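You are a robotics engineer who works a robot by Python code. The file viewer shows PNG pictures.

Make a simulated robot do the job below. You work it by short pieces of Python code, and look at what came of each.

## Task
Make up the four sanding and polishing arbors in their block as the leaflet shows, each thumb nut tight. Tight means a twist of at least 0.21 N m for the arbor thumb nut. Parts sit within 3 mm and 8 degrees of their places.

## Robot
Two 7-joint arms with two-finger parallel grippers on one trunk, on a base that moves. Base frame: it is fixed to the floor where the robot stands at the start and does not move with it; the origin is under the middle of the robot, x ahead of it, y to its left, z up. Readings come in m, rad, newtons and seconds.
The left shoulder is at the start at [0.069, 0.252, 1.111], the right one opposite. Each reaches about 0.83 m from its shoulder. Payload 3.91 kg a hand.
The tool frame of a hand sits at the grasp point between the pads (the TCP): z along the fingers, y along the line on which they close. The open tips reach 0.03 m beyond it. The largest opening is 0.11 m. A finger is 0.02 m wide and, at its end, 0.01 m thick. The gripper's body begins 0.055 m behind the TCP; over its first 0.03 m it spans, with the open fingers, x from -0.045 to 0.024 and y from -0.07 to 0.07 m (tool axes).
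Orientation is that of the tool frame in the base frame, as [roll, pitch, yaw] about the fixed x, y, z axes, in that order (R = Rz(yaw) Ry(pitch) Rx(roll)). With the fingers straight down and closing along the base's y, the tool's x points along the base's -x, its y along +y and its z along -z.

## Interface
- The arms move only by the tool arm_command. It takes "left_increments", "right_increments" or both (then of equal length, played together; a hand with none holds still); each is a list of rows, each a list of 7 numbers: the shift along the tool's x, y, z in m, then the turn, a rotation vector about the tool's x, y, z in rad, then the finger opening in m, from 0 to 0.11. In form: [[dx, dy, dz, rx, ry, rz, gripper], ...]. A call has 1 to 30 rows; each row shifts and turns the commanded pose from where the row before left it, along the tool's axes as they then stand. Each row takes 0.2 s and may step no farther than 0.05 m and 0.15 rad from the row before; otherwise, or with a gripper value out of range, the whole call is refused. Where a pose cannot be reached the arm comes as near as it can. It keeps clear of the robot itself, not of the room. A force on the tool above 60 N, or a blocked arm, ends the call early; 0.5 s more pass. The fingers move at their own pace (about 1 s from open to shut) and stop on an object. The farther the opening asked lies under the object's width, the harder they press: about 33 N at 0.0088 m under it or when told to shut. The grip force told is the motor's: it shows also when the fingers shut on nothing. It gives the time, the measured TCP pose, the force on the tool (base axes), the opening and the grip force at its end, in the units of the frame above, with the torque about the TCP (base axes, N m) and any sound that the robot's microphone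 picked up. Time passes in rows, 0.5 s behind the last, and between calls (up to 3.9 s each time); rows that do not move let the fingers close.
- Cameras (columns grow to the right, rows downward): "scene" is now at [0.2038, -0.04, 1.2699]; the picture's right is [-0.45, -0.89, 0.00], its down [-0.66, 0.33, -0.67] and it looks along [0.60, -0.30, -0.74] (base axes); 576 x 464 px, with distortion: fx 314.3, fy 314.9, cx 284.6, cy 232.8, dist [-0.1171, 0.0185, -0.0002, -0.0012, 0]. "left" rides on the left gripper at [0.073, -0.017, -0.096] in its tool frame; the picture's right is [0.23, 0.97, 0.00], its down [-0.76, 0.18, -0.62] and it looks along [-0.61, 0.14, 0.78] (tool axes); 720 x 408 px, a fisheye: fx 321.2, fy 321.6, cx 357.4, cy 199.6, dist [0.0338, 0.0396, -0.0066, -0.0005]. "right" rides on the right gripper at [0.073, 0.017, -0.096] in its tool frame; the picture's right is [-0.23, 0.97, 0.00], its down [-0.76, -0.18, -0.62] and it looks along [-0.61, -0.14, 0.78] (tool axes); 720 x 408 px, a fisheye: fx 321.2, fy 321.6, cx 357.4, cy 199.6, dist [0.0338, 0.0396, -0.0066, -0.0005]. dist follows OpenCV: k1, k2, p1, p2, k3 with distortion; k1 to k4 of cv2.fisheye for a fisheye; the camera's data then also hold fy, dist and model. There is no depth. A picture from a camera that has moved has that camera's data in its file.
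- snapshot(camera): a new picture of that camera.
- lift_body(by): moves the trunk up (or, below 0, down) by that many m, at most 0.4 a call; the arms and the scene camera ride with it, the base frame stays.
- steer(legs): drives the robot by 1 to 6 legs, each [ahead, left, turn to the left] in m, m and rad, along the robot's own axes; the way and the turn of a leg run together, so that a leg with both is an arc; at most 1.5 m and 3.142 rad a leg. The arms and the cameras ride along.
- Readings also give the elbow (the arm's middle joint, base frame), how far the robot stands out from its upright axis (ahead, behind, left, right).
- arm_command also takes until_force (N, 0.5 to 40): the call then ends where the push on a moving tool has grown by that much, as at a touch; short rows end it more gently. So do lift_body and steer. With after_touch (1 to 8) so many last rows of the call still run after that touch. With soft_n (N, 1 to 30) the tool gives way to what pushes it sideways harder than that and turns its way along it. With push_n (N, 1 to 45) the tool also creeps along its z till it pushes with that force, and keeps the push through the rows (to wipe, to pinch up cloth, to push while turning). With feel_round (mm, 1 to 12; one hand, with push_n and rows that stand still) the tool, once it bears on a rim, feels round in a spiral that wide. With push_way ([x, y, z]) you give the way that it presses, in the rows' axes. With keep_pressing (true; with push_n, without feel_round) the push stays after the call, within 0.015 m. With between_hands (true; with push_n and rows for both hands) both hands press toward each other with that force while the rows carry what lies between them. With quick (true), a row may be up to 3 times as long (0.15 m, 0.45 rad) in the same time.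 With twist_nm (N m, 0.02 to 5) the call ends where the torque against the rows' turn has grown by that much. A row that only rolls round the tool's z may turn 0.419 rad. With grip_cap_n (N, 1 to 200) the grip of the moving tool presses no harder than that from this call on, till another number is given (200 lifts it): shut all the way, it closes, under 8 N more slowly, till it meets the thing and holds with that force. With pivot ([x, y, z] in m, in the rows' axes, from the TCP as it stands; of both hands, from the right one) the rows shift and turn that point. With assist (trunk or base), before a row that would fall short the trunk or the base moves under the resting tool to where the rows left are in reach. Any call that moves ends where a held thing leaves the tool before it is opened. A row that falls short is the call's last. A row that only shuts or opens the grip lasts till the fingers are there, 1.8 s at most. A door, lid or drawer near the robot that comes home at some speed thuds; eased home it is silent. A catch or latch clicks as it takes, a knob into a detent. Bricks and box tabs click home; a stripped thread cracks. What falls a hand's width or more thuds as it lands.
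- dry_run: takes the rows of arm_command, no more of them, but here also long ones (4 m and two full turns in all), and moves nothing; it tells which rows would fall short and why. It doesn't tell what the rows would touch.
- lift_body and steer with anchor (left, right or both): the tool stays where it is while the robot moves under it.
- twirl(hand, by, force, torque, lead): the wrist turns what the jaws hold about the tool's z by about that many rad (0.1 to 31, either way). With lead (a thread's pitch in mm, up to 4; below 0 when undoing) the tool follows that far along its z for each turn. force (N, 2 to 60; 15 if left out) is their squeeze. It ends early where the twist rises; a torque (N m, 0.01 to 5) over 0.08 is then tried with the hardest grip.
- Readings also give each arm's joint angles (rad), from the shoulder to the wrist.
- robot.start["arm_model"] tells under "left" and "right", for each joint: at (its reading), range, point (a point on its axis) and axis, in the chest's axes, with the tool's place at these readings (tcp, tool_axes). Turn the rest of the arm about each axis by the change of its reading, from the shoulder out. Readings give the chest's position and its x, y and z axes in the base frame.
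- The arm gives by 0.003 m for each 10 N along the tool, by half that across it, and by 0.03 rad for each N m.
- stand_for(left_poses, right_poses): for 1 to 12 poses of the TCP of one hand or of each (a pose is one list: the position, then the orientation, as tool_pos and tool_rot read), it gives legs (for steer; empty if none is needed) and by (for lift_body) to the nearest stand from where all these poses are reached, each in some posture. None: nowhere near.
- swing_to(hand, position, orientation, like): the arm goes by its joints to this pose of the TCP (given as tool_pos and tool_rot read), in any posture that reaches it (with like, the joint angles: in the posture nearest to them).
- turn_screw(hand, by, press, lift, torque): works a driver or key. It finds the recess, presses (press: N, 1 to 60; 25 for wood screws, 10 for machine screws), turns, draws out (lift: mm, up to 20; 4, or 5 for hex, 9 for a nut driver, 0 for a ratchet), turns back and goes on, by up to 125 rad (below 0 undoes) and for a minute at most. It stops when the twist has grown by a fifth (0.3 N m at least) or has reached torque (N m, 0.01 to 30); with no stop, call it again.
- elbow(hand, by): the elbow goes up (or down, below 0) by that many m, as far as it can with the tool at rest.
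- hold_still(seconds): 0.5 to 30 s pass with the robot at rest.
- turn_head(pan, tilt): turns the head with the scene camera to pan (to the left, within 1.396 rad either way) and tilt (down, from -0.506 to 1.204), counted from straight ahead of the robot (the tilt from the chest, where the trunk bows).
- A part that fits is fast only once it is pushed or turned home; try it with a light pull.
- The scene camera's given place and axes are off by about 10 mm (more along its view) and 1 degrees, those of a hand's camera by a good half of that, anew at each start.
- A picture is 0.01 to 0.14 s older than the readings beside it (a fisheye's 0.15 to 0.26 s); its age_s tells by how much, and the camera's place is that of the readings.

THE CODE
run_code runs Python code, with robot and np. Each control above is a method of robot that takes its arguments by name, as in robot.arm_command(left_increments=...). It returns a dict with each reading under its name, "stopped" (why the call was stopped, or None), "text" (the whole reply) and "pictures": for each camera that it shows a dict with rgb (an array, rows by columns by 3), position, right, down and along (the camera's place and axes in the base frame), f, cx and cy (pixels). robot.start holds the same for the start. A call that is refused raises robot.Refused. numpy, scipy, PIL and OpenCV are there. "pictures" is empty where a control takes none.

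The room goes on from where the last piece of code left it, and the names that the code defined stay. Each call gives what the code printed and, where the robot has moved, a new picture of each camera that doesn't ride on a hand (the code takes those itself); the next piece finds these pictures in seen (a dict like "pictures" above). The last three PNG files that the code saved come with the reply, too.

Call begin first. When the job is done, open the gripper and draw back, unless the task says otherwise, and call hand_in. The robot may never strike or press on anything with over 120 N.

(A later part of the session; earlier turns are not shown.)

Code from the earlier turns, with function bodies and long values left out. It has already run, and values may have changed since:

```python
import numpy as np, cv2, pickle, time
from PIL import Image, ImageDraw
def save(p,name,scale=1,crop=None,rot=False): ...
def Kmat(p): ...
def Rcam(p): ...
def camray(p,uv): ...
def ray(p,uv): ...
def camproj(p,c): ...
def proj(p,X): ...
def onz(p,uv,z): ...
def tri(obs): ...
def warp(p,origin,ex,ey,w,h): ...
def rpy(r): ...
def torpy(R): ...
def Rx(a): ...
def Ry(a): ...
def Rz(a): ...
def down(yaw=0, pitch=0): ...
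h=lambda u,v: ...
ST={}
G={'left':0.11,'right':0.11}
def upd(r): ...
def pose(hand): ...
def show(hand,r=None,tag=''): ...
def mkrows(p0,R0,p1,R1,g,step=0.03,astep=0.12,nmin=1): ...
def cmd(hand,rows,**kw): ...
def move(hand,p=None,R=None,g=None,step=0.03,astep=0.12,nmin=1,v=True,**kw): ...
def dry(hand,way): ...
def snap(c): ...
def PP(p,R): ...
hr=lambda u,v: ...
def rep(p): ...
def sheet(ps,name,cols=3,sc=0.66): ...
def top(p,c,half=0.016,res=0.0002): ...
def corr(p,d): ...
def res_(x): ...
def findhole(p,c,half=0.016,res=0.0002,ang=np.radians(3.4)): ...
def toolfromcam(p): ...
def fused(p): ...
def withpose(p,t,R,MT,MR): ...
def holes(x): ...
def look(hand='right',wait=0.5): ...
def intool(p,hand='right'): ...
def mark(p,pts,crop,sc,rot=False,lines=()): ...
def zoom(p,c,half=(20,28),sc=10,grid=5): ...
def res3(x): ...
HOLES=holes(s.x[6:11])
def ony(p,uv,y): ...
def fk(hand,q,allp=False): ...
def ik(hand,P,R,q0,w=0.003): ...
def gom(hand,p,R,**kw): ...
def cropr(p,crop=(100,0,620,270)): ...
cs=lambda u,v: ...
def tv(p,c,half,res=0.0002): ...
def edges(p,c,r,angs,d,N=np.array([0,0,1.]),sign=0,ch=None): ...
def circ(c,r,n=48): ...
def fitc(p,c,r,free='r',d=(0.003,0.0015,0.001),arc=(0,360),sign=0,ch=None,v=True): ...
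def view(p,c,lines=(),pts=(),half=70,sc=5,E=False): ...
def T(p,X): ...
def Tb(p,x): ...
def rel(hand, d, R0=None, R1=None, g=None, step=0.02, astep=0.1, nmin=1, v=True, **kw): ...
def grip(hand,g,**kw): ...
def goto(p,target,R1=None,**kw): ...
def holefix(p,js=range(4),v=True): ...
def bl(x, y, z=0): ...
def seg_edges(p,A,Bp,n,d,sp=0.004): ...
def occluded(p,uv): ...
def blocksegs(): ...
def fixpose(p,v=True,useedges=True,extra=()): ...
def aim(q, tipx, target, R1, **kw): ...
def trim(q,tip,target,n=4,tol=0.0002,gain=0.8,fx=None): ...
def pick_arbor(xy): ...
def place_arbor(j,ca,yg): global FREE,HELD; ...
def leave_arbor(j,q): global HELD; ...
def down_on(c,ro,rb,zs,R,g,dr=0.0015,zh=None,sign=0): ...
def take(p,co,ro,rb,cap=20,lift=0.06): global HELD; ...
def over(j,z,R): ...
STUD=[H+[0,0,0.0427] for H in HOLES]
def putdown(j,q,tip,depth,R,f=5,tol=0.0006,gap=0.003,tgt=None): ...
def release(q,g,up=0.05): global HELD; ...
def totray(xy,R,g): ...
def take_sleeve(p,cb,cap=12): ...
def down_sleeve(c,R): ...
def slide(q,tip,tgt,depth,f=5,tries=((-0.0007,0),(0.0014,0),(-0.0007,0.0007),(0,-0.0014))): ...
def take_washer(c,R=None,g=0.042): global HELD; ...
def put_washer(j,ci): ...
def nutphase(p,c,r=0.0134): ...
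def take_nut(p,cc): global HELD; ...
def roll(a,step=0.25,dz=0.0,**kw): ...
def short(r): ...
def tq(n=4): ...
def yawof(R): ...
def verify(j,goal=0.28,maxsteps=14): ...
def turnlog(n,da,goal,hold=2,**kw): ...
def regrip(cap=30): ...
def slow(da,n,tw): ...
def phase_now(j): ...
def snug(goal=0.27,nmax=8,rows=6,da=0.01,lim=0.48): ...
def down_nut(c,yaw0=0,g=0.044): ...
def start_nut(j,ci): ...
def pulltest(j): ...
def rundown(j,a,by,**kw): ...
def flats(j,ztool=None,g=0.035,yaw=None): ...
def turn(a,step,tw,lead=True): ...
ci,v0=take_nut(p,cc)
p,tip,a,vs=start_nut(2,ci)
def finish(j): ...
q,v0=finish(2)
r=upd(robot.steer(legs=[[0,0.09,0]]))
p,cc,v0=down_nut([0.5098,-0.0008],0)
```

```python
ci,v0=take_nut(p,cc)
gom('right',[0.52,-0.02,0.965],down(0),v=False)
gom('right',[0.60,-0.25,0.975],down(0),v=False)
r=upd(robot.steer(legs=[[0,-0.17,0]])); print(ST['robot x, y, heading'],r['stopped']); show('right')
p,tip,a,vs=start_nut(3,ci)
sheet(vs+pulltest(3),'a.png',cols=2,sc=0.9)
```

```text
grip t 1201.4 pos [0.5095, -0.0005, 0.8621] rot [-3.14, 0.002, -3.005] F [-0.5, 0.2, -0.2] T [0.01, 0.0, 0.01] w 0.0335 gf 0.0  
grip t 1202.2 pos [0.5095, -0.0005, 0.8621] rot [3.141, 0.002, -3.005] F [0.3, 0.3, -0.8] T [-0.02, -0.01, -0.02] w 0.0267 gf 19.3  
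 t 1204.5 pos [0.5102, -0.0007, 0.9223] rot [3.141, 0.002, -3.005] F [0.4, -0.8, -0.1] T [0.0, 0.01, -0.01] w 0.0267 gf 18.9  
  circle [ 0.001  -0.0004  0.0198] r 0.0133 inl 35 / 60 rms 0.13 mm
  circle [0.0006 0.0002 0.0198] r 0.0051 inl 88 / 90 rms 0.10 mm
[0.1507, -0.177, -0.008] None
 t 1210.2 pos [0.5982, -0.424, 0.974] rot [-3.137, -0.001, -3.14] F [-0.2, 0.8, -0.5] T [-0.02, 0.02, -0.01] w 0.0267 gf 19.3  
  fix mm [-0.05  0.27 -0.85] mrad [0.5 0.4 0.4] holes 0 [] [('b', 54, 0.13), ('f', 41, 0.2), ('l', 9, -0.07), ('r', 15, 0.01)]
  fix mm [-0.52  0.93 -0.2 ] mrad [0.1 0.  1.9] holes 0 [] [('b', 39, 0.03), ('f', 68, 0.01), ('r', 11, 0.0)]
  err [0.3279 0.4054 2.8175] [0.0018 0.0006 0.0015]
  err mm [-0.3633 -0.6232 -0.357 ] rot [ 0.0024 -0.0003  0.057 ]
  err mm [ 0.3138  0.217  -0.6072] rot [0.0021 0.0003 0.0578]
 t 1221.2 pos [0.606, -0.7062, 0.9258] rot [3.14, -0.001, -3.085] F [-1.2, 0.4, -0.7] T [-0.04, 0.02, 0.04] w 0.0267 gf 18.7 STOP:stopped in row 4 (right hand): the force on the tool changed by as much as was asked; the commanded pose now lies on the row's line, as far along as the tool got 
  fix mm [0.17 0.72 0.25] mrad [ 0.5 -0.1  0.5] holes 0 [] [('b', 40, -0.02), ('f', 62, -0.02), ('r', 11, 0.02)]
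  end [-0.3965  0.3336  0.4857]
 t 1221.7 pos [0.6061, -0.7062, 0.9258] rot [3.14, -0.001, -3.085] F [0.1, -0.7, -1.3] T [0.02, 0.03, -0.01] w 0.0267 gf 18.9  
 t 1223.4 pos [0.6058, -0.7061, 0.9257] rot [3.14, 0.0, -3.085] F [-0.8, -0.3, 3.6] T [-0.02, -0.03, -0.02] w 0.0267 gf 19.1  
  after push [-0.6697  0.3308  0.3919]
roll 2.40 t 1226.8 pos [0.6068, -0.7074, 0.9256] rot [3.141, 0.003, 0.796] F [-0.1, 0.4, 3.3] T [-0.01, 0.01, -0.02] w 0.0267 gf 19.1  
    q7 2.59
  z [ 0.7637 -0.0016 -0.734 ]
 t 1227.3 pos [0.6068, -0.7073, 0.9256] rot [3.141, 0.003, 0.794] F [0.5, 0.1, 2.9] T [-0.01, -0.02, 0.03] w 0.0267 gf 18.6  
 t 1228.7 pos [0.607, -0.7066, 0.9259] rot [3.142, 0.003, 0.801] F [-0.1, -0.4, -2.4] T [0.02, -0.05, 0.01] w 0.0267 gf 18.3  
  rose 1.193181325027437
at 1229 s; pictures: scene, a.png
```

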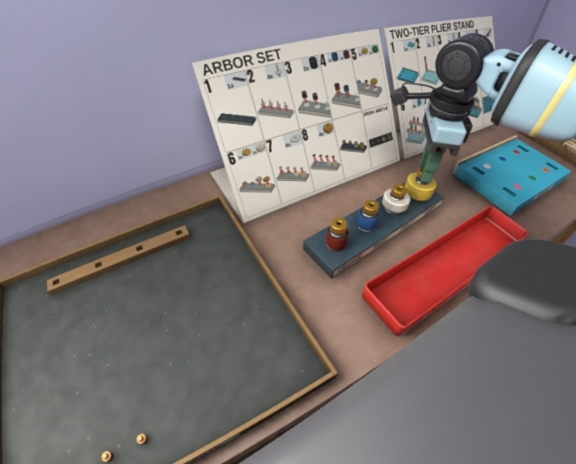

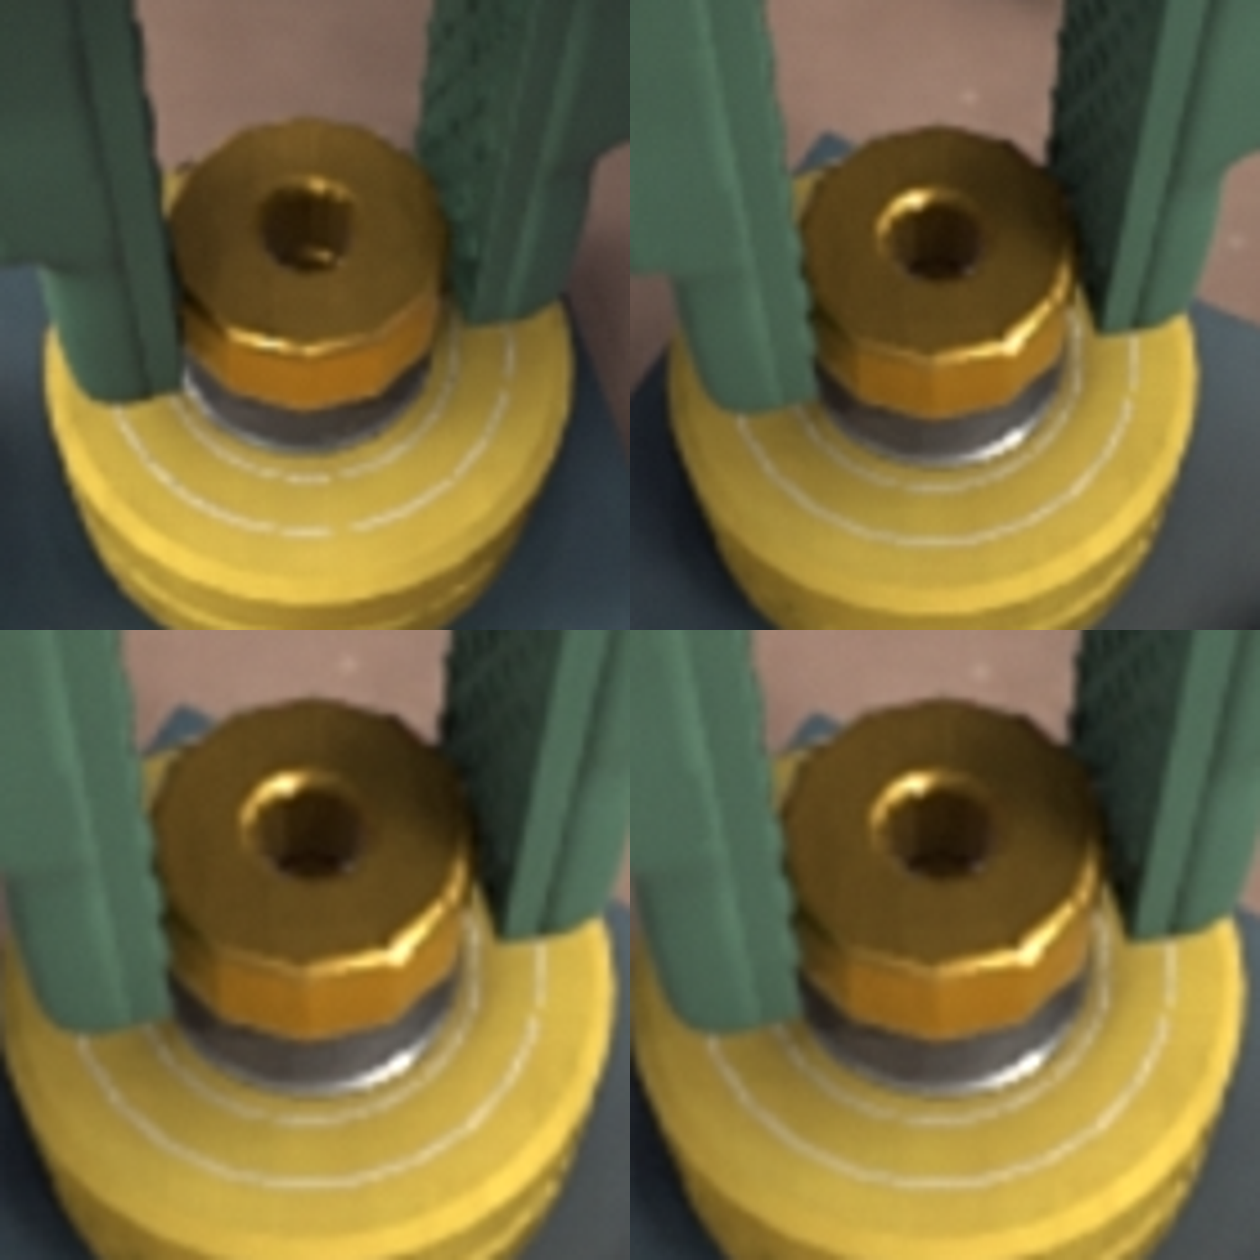

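```python
q=rundown(3,a,17.0)
q,v0=finish(3); Image.fromarray(v0).save('a.png')
```

```text
t 1231.5 pos [0.6077, -0.7065, 0.9256] rot [3.14, 0.003, 0.801] F [-0.1, 0.3, 0.1] T [-0.01, 0.04, -0.02] w 0.0267 gf 18.9 STOP:stopped in row 7 (right hand): the force on the tool changed by as much as was asked; the commanded pose now lies on the row's line, as far along as the tool got 
grip t 1232.0 pos [0.6077, -0.7065, 0.9256] rot [3.14, 0.003, 0.801] F [0.2, -0.3, 0.2] T [0.03, 0.03, -0.01] w 0.0347 gf 0.0  
roll -2.40 t 1233.7 pos [0.6049, -0.7068, 0.9234] rot [-3.141, 0.0, -3.075] F [0.2, 0.3, -0.5] T [-0.01, -0.02, 0.0] w 0.0347 gf 0.0  
    q7 0.178
  tool rel stud [-0.7754 -0.0957 34.2466]
{'right_mean force': [-0.15, 0.11, 0.21], 'fingers rolled': 17.0, 'strokes': 7} None
    fingers rolled: 17.0 | strokes: 7
 t 1293.0 pos [0.6082, -0.7077, 0.9209] rot [-3.132, -0.001, 1.897] F [-1.0, -0.4, 0.1] T [0.0, 0.0, -0.02] w 0.0424 gf 0.0  
  fix mm [-0.06  0.46  0.4 ] mrad [ 0.   0.  -0.1] holes 0 [] [('b', 14, -0.05), ('f', 20, 0.0), ('r', 2, 0.13)]
[ 0.0003 -0.0008  0.0311] [1.1, 1.152, -0.258, 1.641, 1.227, -1.958, 1.422]
roll -3.19 t 1297.6 pos [0.6079, -0.7075, 0.9208] rot [3.128, -0.004, -1.198] F [0.0, -0.3, 0.1] T [-0.01, 0.02, 0.01] w 0.0397 gf 0.1  
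    q7 -1.698
  12-gon: flat normal at 3.0 deg, apothem 0.0125 [0.0094 0.0437] inl 0.6777777777777778
  nut rel stud [-0.2791  0.3308 11.2739] tool [-1.2879 -0.3388 19.9905] yaw 111.1 -> 123.0
grip t 1299.8 pos [0.6058, -0.7067, 0.9204] rot [-3.14, 0.003, -0.997] F [-0.1, 0.7, 0.0] T [-0.04, -0.02, 0.04] w 0.0268 gf 33.2  
  turn step 0.14 tw 0.13: turned 4.199 T [-0.1, -0.03, 0.1] F [-0.9, -2.0, -0.5] w 0.0268 q7 2.297 no stop 
grip t 1307.3 pos [0.6063, -0.7064, 0.921] rot [-3.141, -0.006, 1.092] F [0.3, 0.5, -0.3] T [0.0, -0.03, 0.02] w 0.0356 gf 0.1  
roll -3.99 t 1309.9 pos [0.6069, -0.7073, 0.9217] rot [-3.138, 0.005, -1.197] F [1.1, -0.4, -0.6] T [0.01, -0.02, 0.01] w 0.0356 gf 0.1  
    q7 -1.703
  12-gon: flat normal at 3.9 deg, apothem 0.0123 [0.0245 0.0721] inl 0.6555555555555556
  nut rel stud [-0.0281 -0.1559 11.5648] tool [-0.5389  0.1835 20.0011] yaw 111.3 -> 123.9
grip t 1312.0 pos [0.6066, -0.7054, 0.9223] rot [-3.138, 0.005, -0.98] F [-1.3, 0.0, -0.2] T [-0.02, 0.02, -0.03] w 0.0265 gf 32.8  
  turn step 0.14 tw 0.13: turned 1.349 T [0.0, -0.04, -0.02] F [0.0, 0.5, 0.9] w 0.0265 q7 -0.569 STOP 
grip t 1318.8 pos [0.6071, -0.7053, 0.9219] rot [-3.137, -0.002, -2.321] F [-0.3, 0.1, -0.3] T [-0.02, -0.01, -0.04] w 0.0356 gf 0.1  
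  12-gon: flat normal at -12.1 deg, apothem 0.0131 [-0.0041 -0.0332] inl 0.6055555555555555
  nut rel stud [0.5547 0.7074 8.9351] tool [-0.3064 -0.5684 22.4688] yaw 47.0 -> 47.9
grip t 1320.6 pos [0.6079, -0.7065, 0.9187] rot [-3.137, -0.001, -2.307] F [-0.5, 0.3, 0.8] T [0.0, -0.02, -0.02] w 0.0262 gf 33.4  
  T0 -0.005
  turn step 0.05 tw 0.22: turned 0.759 T [0.02, -0.01, 0.01] F [-0.2, -0.3, 0.6] w 0.0262 q7 0.173 STOP 
grip t 1326.8 pos [0.6076, -0.7069, 0.9185] rot [-3.137, 0.005, -3.067] F [-0.3, 0.4, -0.1] T [-0.03, -0.02, 0.0] w 0.0347 gf 0.1  
grip t 1327.4 pos [0.6076, -0.7068, 0.9185] rot [-3.137, 0.005, -3.067] F [0.1, 0.0, -0.1] T [0.01, 0.02, 0.02] w 0.0266 gf 32.6  
  T0 -0.020
  turn step 0.05 tw 0.29: turned 0.418 T [0.03, -0.01, 0.07] F [-0.9, -0.5, -0.3] w 0.0266 q7 0.593 STOP 
grip t 1332.2 pos [0.6078, -0.707, 0.9186] rot [-3.138, 0.005, 2.794] F [-0.3, -0.9, -0.2] T [0.01, -0.02, -0.02] w 0.0345 gf 0.1  
grip t 1332.8 pos [0.6064, -0.7065, 0.9194] rot [-3.138, 0.005, 2.794] F [-0.8, 0.0, 0.3] T [-0.01, -0.01, 0.0] w 0.0262 gf 32.8  
  T0 -0.010
  turn step 0.05 tw 0.36: turned 0.442 T [-0.07, -0.02, 0.16] F [-1.1, -0.9, 0.4] w 0.0262 q7 1.035 STOP 
grip t 1337.7 pos [0.6064, -0.7065, 0.9195] rot [-3.138, 0.005, 2.352] F [0.7, -0.5, 0.5] T [0.01, -0.03, 0.01] w 0.0346 gf 0.1  
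  fix mm [ 0.7   0.36 -0.09] mrad [-0.  -0.   0.5] holes 0 [] [('b', 20, -0.01), ('f', 21, -0.01), ('r', 2, 0.01)]
  12-gon: flat normal at -10.2 deg, apothem 0.0127 [0.0099 0.026 ] inl 0.4666666666666667
  hand yaw -45.3 tool [-0.2603 -0.9252 19.6173]
at 1338 s; pictures: scene, a.png
```

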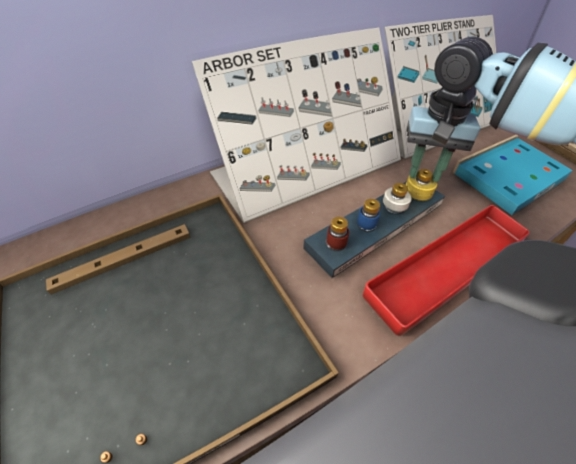

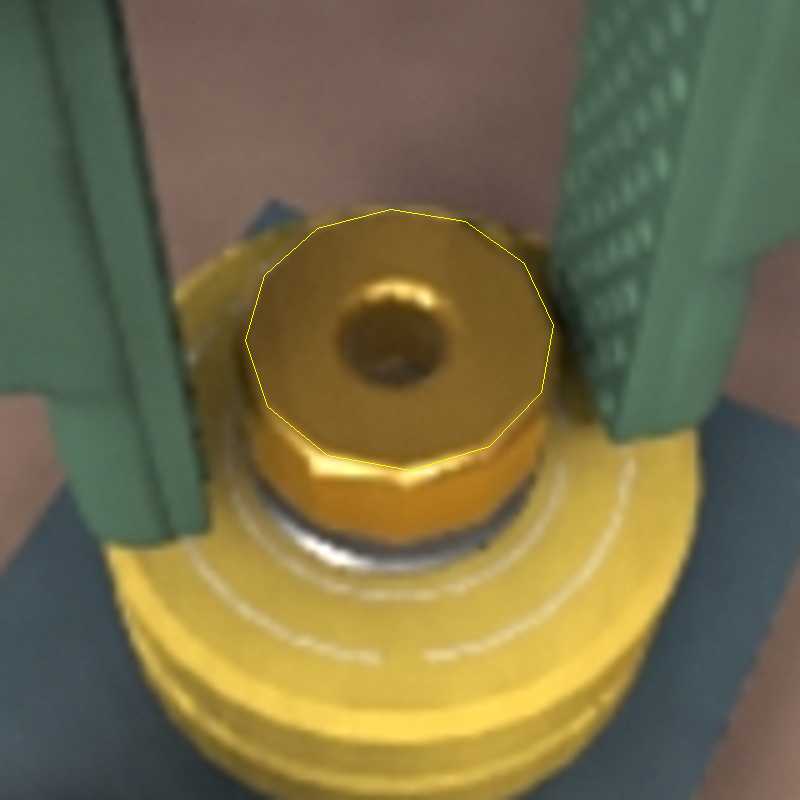

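```python
grip('right',0.042)
for j in (3,2,1,0):
    t=pose('right')[0]
    rel('right',[0,0,0.955-t[2]],step=0.012,v=False)
    gom('right',[STUD[j][0],STUD[j][1],0.955],down(15),v=False)
    q=fixpose(look(),v=False); goto(q,[STUD[j][0],STUD[j][1],0.925],None,step=0.006,v=False)
    flats(j,ztool=0.9195); grip('right',0.0,grip_cap_n=30); t0=tq(2)[0]
    print('NUT',j+1,'T0 %.3f'%t0); r=turn(0.3,0.05,0.28,lead=False)
    grip('right',0.042)
rel('right',[0,0,0.04],step=0.012)
print([k for k in ST if k not in robot.start and not k.startswith('stopped in')])
```

```text
grip t 1338.8 pos [0.6062, -0.7067, 0.9194] rot [-3.138, 0.005, 2.352] F [0.9, 0.5, -0.5] T [-0.03, -0.03, -0.02] w 0.0422 gf 0.0  
  12-gon: flat normal at -10.4 deg, apothem 0.0131 [-0.0552  0.0239] inl 0.5388888888888889
  nut rel stud [ 0.3286 -0.2174  8.9351] tool [ 0.1973 -0.3674 26.0657] yaw 14.8 -> 19.6
grip t 1345.9 pos [0.6086, -0.706, 0.9204] rot [3.14, 0.0, -2.797] F [0.3, -0.5, 0.8] T [-0.01, 0.0, 0.03] w 0.0263 gf 33.0  
NUT 4 T0 -0.010
  turn step 0.05 tw 0.28: turned 0.085 T [0.01, 0.01, 0.14] F [-1.0, -0.2, 0.2] w 0.0263 q7 -0.016 STOP 
grip t 1348.6 pos [0.6081, -0.7063, 0.9204] rot [3.14, 0.0, -2.894] F [-0.7, -0.3, 0.0] T [0.0, -0.01, -0.01] w 0.0422 gf 0.2  
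  12-gon: flat normal at -7.5 deg, apothem 0.0135 [-0.0159  0.0081] inl 0.702247191011236
  nut rel stud [ 0.3344 -0.2919  8.9351] tool [ 1.71    0.2543 25.8662] yaw 15.5 -> 22.5
grip t 1354.7 pos [0.6021, -0.6308, 0.9194] rot [-3.141, 0.003, -2.757] F [0.4, -0.1, 0.5] T [0.0, -0.01, 0.0] w 0.0263 gf 32.6  
NUT 3 T0 -0.015
  turn step 0.05 tw 0.28: turned 0.079 T [-0.02, 0.0, 0.08] F [0.9, -0.1, -0.3] w 0.0263 q7 0.18 STOP 
grip t 1357.4 pos [0.6019, -0.6301, 0.9183] rot [3.141, 0.001, -2.841] F [-0.3, -0.3, 0.0] T [0.0, 0.02, 0.0] w 0.0426 gf 0.0  
  12-gon: flat normal at -14.5 deg, apothem 0.0131 [-0.047  -0.0615] inl 0.6166666666666667
  nut rel stud [ 0.1318 -0.067   8.9351] tool [ 1.0704 -0.4229 24.3754] yaw 15.3 -> 15.5
grip t 1363.9 pos [0.5989, -0.5566, 0.9201] rot [3.14, -0.002, -2.873] F [-1.9, -1.1, 0.5] T [-0.04, 0.02, 0.05] w 0.0263 gf 33.5  
NUT 2 T0 -0.020
  turn step 0.05 tw 0.28: turned 0.079 T [0.02, 0.0, 0.15] F [-0.4, 0.4, 0.2] w 0.0263 q7 0.522 STOP 
grip t 1366.5 pos [0.597, -0.5559, 0.9206] rot [-3.14, -0.003, -2.958] F [-0.3, 0.1, 0.5] T [0.04, -0.02, 0.0] w 0.0425 gf 0.0  
  12-gon: flat normal at -14.3 deg, apothem 0.0129 [0.0168 0.0012] inl 0.6333333333333333
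  nut rel stud [ 1.1038 -0.2076  8.9351] tool [-0.5878 -1.1962 26.3083] yaw 15.1 -> 15.7
grip t 1372.5 pos [0.5926, -0.479, 0.9199] rot [3.139, 0.005, -2.86] F [-0.2, 0.8, 0.4] T [0.0, -0.02, 0.03] w 0.0264 gf 33.3  
NUT 1 T0 0.010
  turn step 0.05 tw 0.28: turned 0.108 T [0.0, 0.0, 0.2] F [0.9, 1.2, 0.3] w 0.0265 q7 0.768 STOP 
grip t 1375.7 pos [0.5929, -0.479, 0.9199] rot [3.137, 0.005, -2.976] F [0.3, 0.2, -0.2] T [0.0, -0.03, 0.02] w 0.0425 gf 0.1  
 t 1376.9 pos [0.5939, -0.4808, 0.9607] rot [3.137, 0.005, -2.978] F [0.0, 0.1, -0.6] T [0.03, -0.04, 0.01] w 0.0425 gf 0.1  
["right joints allow a turn about the tool's z of", 'left_mean force', 'right_mean force', 'left hand out of reach, approached as far as the arm can', "left joints allow a turn about the tool's z of", 'the left hand was carried 0.013 m aside', 'fingers rolled', 'strokes']
at 1377 s; pictures: scene
```

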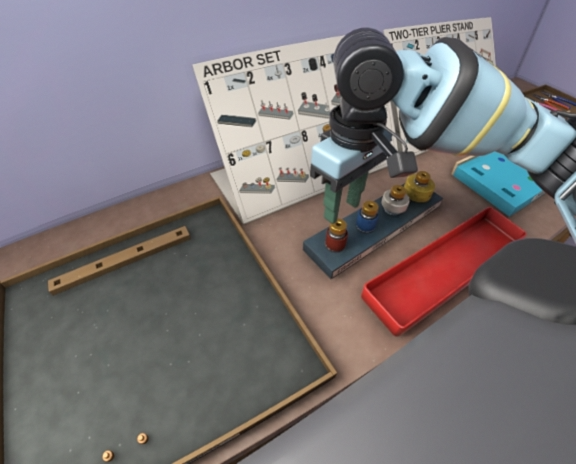

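```python
gom('right',[0.59,-0.52,1.0],down(0),g=0.11,v=False); upd(robot.elbow(hand='right',by=0.06))
r=upd(robot.steer(legs=[[-0.12,0,0]])); print(ST['robot x, y, heading'],r['stopped'])
FV=[]
for y in (-0.515,-0.667):
    gom('right',[0.52,y,0.96],down(3,38),v=False)
    gom('right',[0.535,y,0.915],down(3,38),v=False); FV.append(look())
for p,n,js in zip(FV,'ab',((0,1),(2,3))):
    L=[]
    for j in js: L+=[circ(HOLES[j]+[0,0,0.0518],0.0133,24)]
    Image.fromarray(mark(p,[],(170,20,550,250),3.6,True,L)).save(n+'.png')
gom('right',[0.52,-0.6,0.99],down(3,20),v=False)
```

```text
[0.0308, -0.1771, -0.003] None
at 1389 s; pictures: scene, a.png, b.png
```

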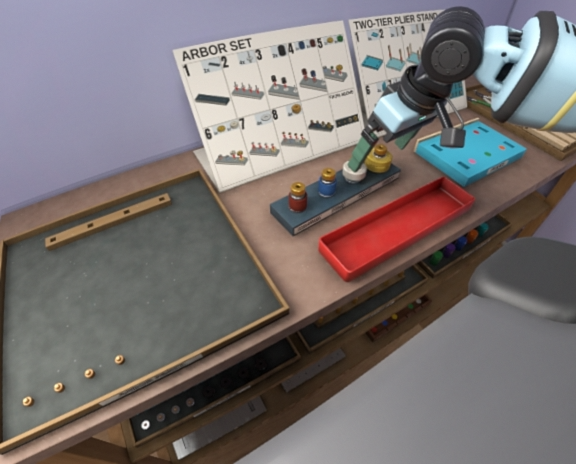

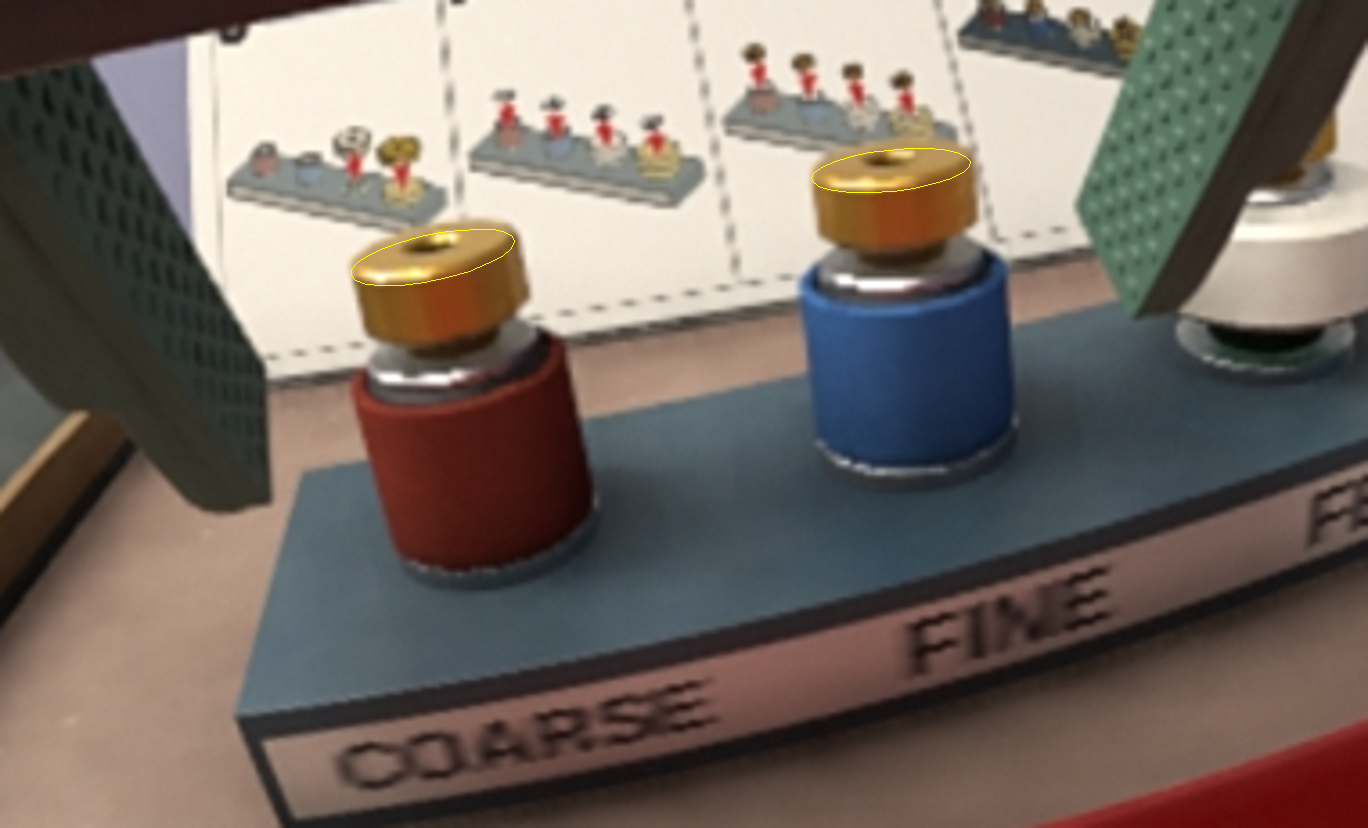

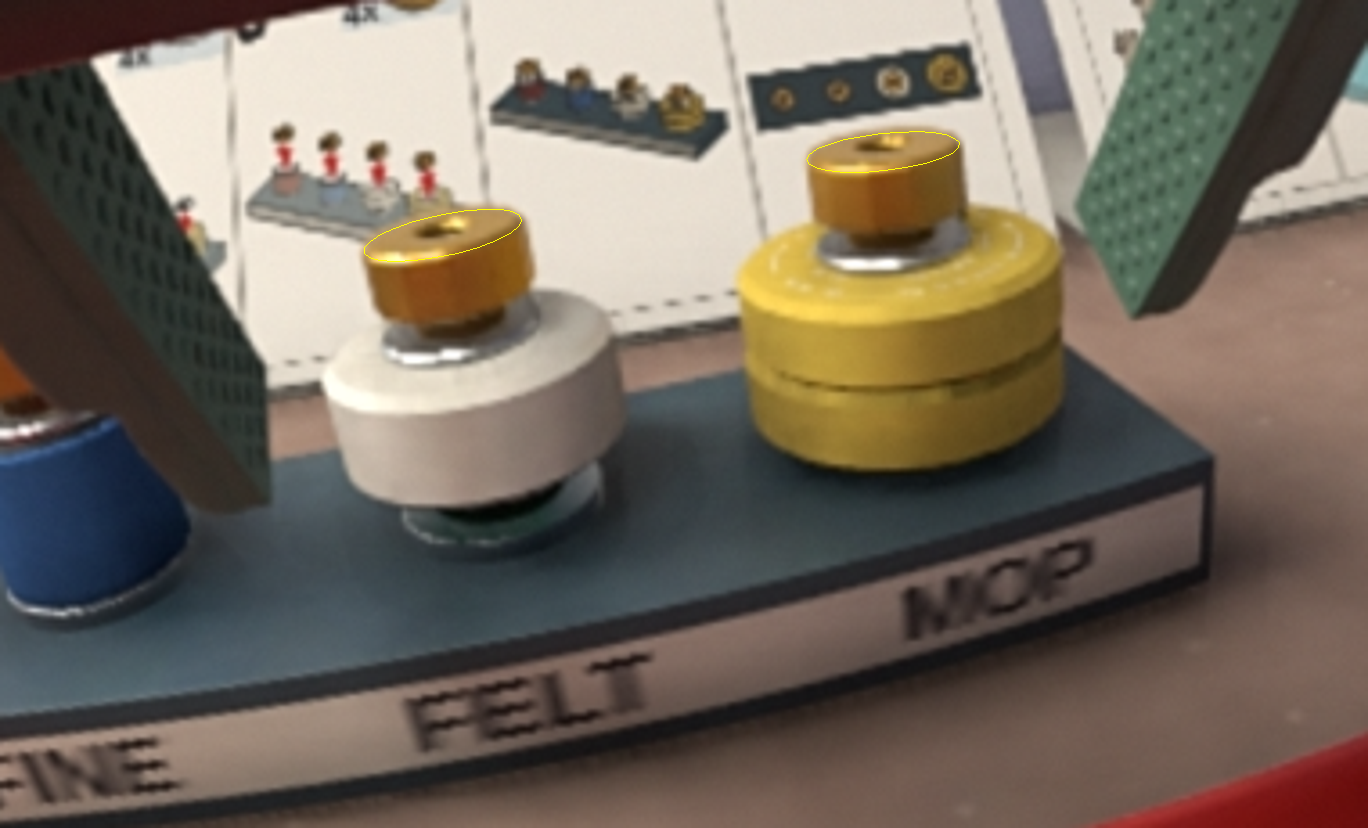

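```python
gom('right',[0.42,-0.62,1.08],down(0,10),g=0.11)
upd(robot.hold_still(seconds=2)); show('left'); show('right')
upd(robot.turn_head(pan=-0.35,tilt=0.72)); save(snap('scene'),'a.png',2.2)
```

```text
t 1390.5 pos [0.4225, -0.6194, 1.0798] rot [3.139, 0.174, 3.14] F [0.3, 0.1, -0.4] T [0.02, 0.02, -0.03] w 0.1099 gf 0.1  
 t 1392.5 pos [0.3501, 0.1841, 1.1197] rot [3.141, 0.001, -3.141] F [0.3, 0.2, -0.7] T [-0.03, -0.01, 0.01] w 0.11 gf 0.0  
 t 1392.5 pos [0.4229, -0.6188, 1.0801] rot [3.139, 0.172, -3.141] F [-0.6, 0.7, -0.4] T [-0.01, 0.03, 0.01] w 0.1099 gf 0.0
at 1394 s; pictures: scene, a.png
```

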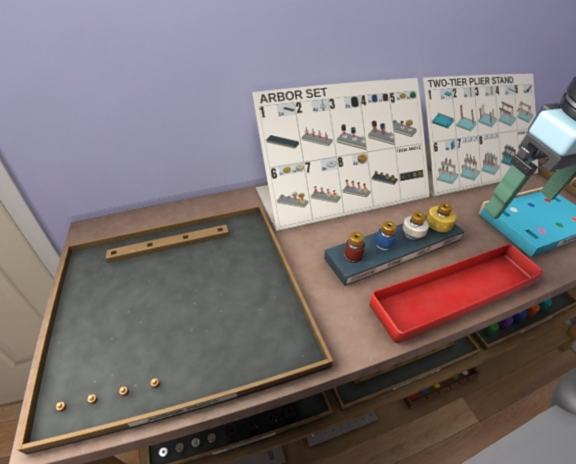

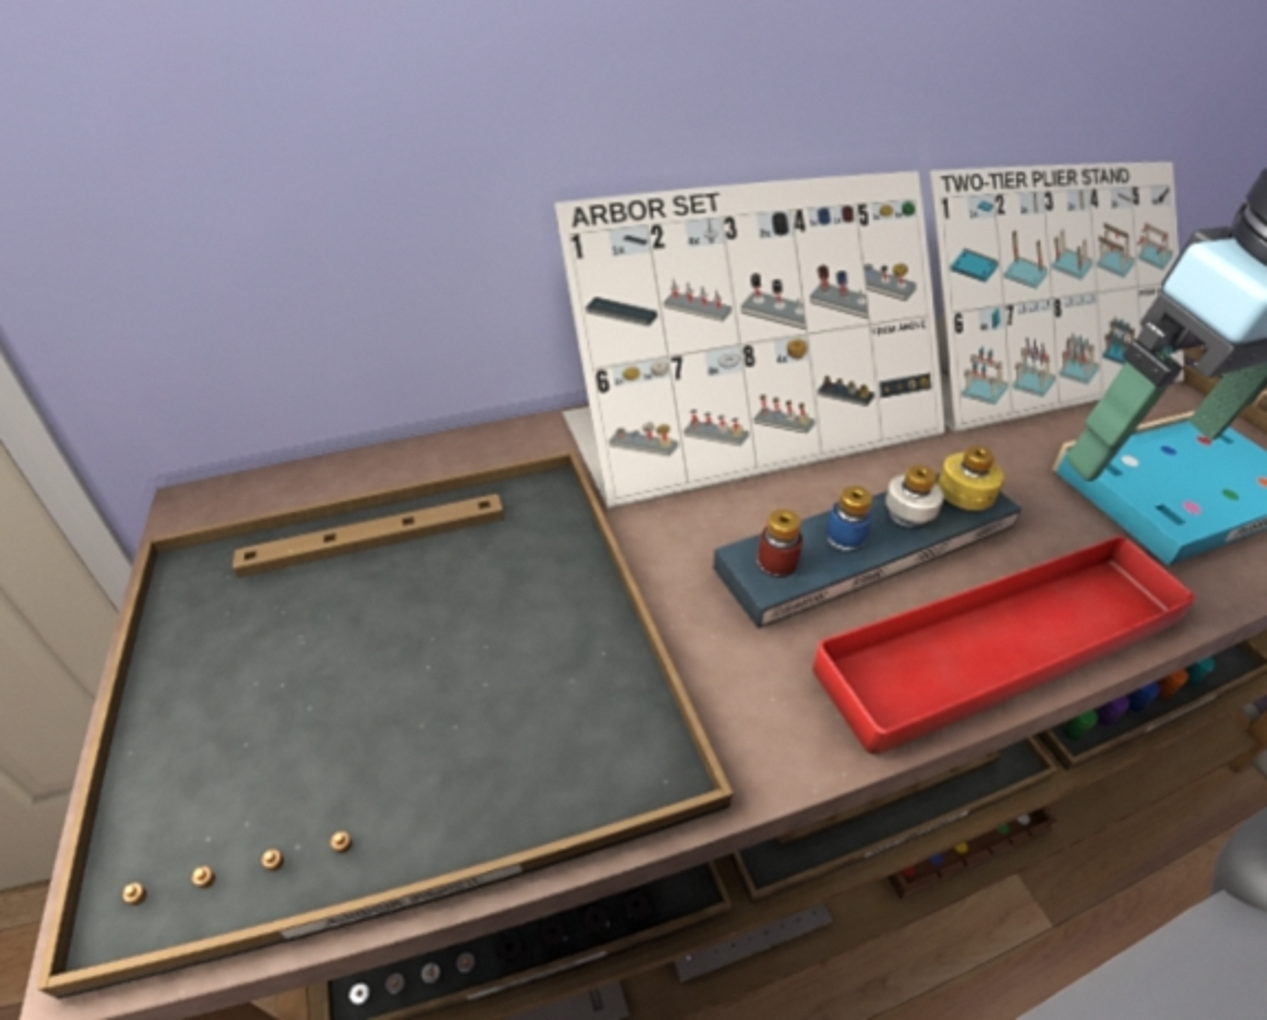

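Request:
hand_in()

```text
Handed in.
```

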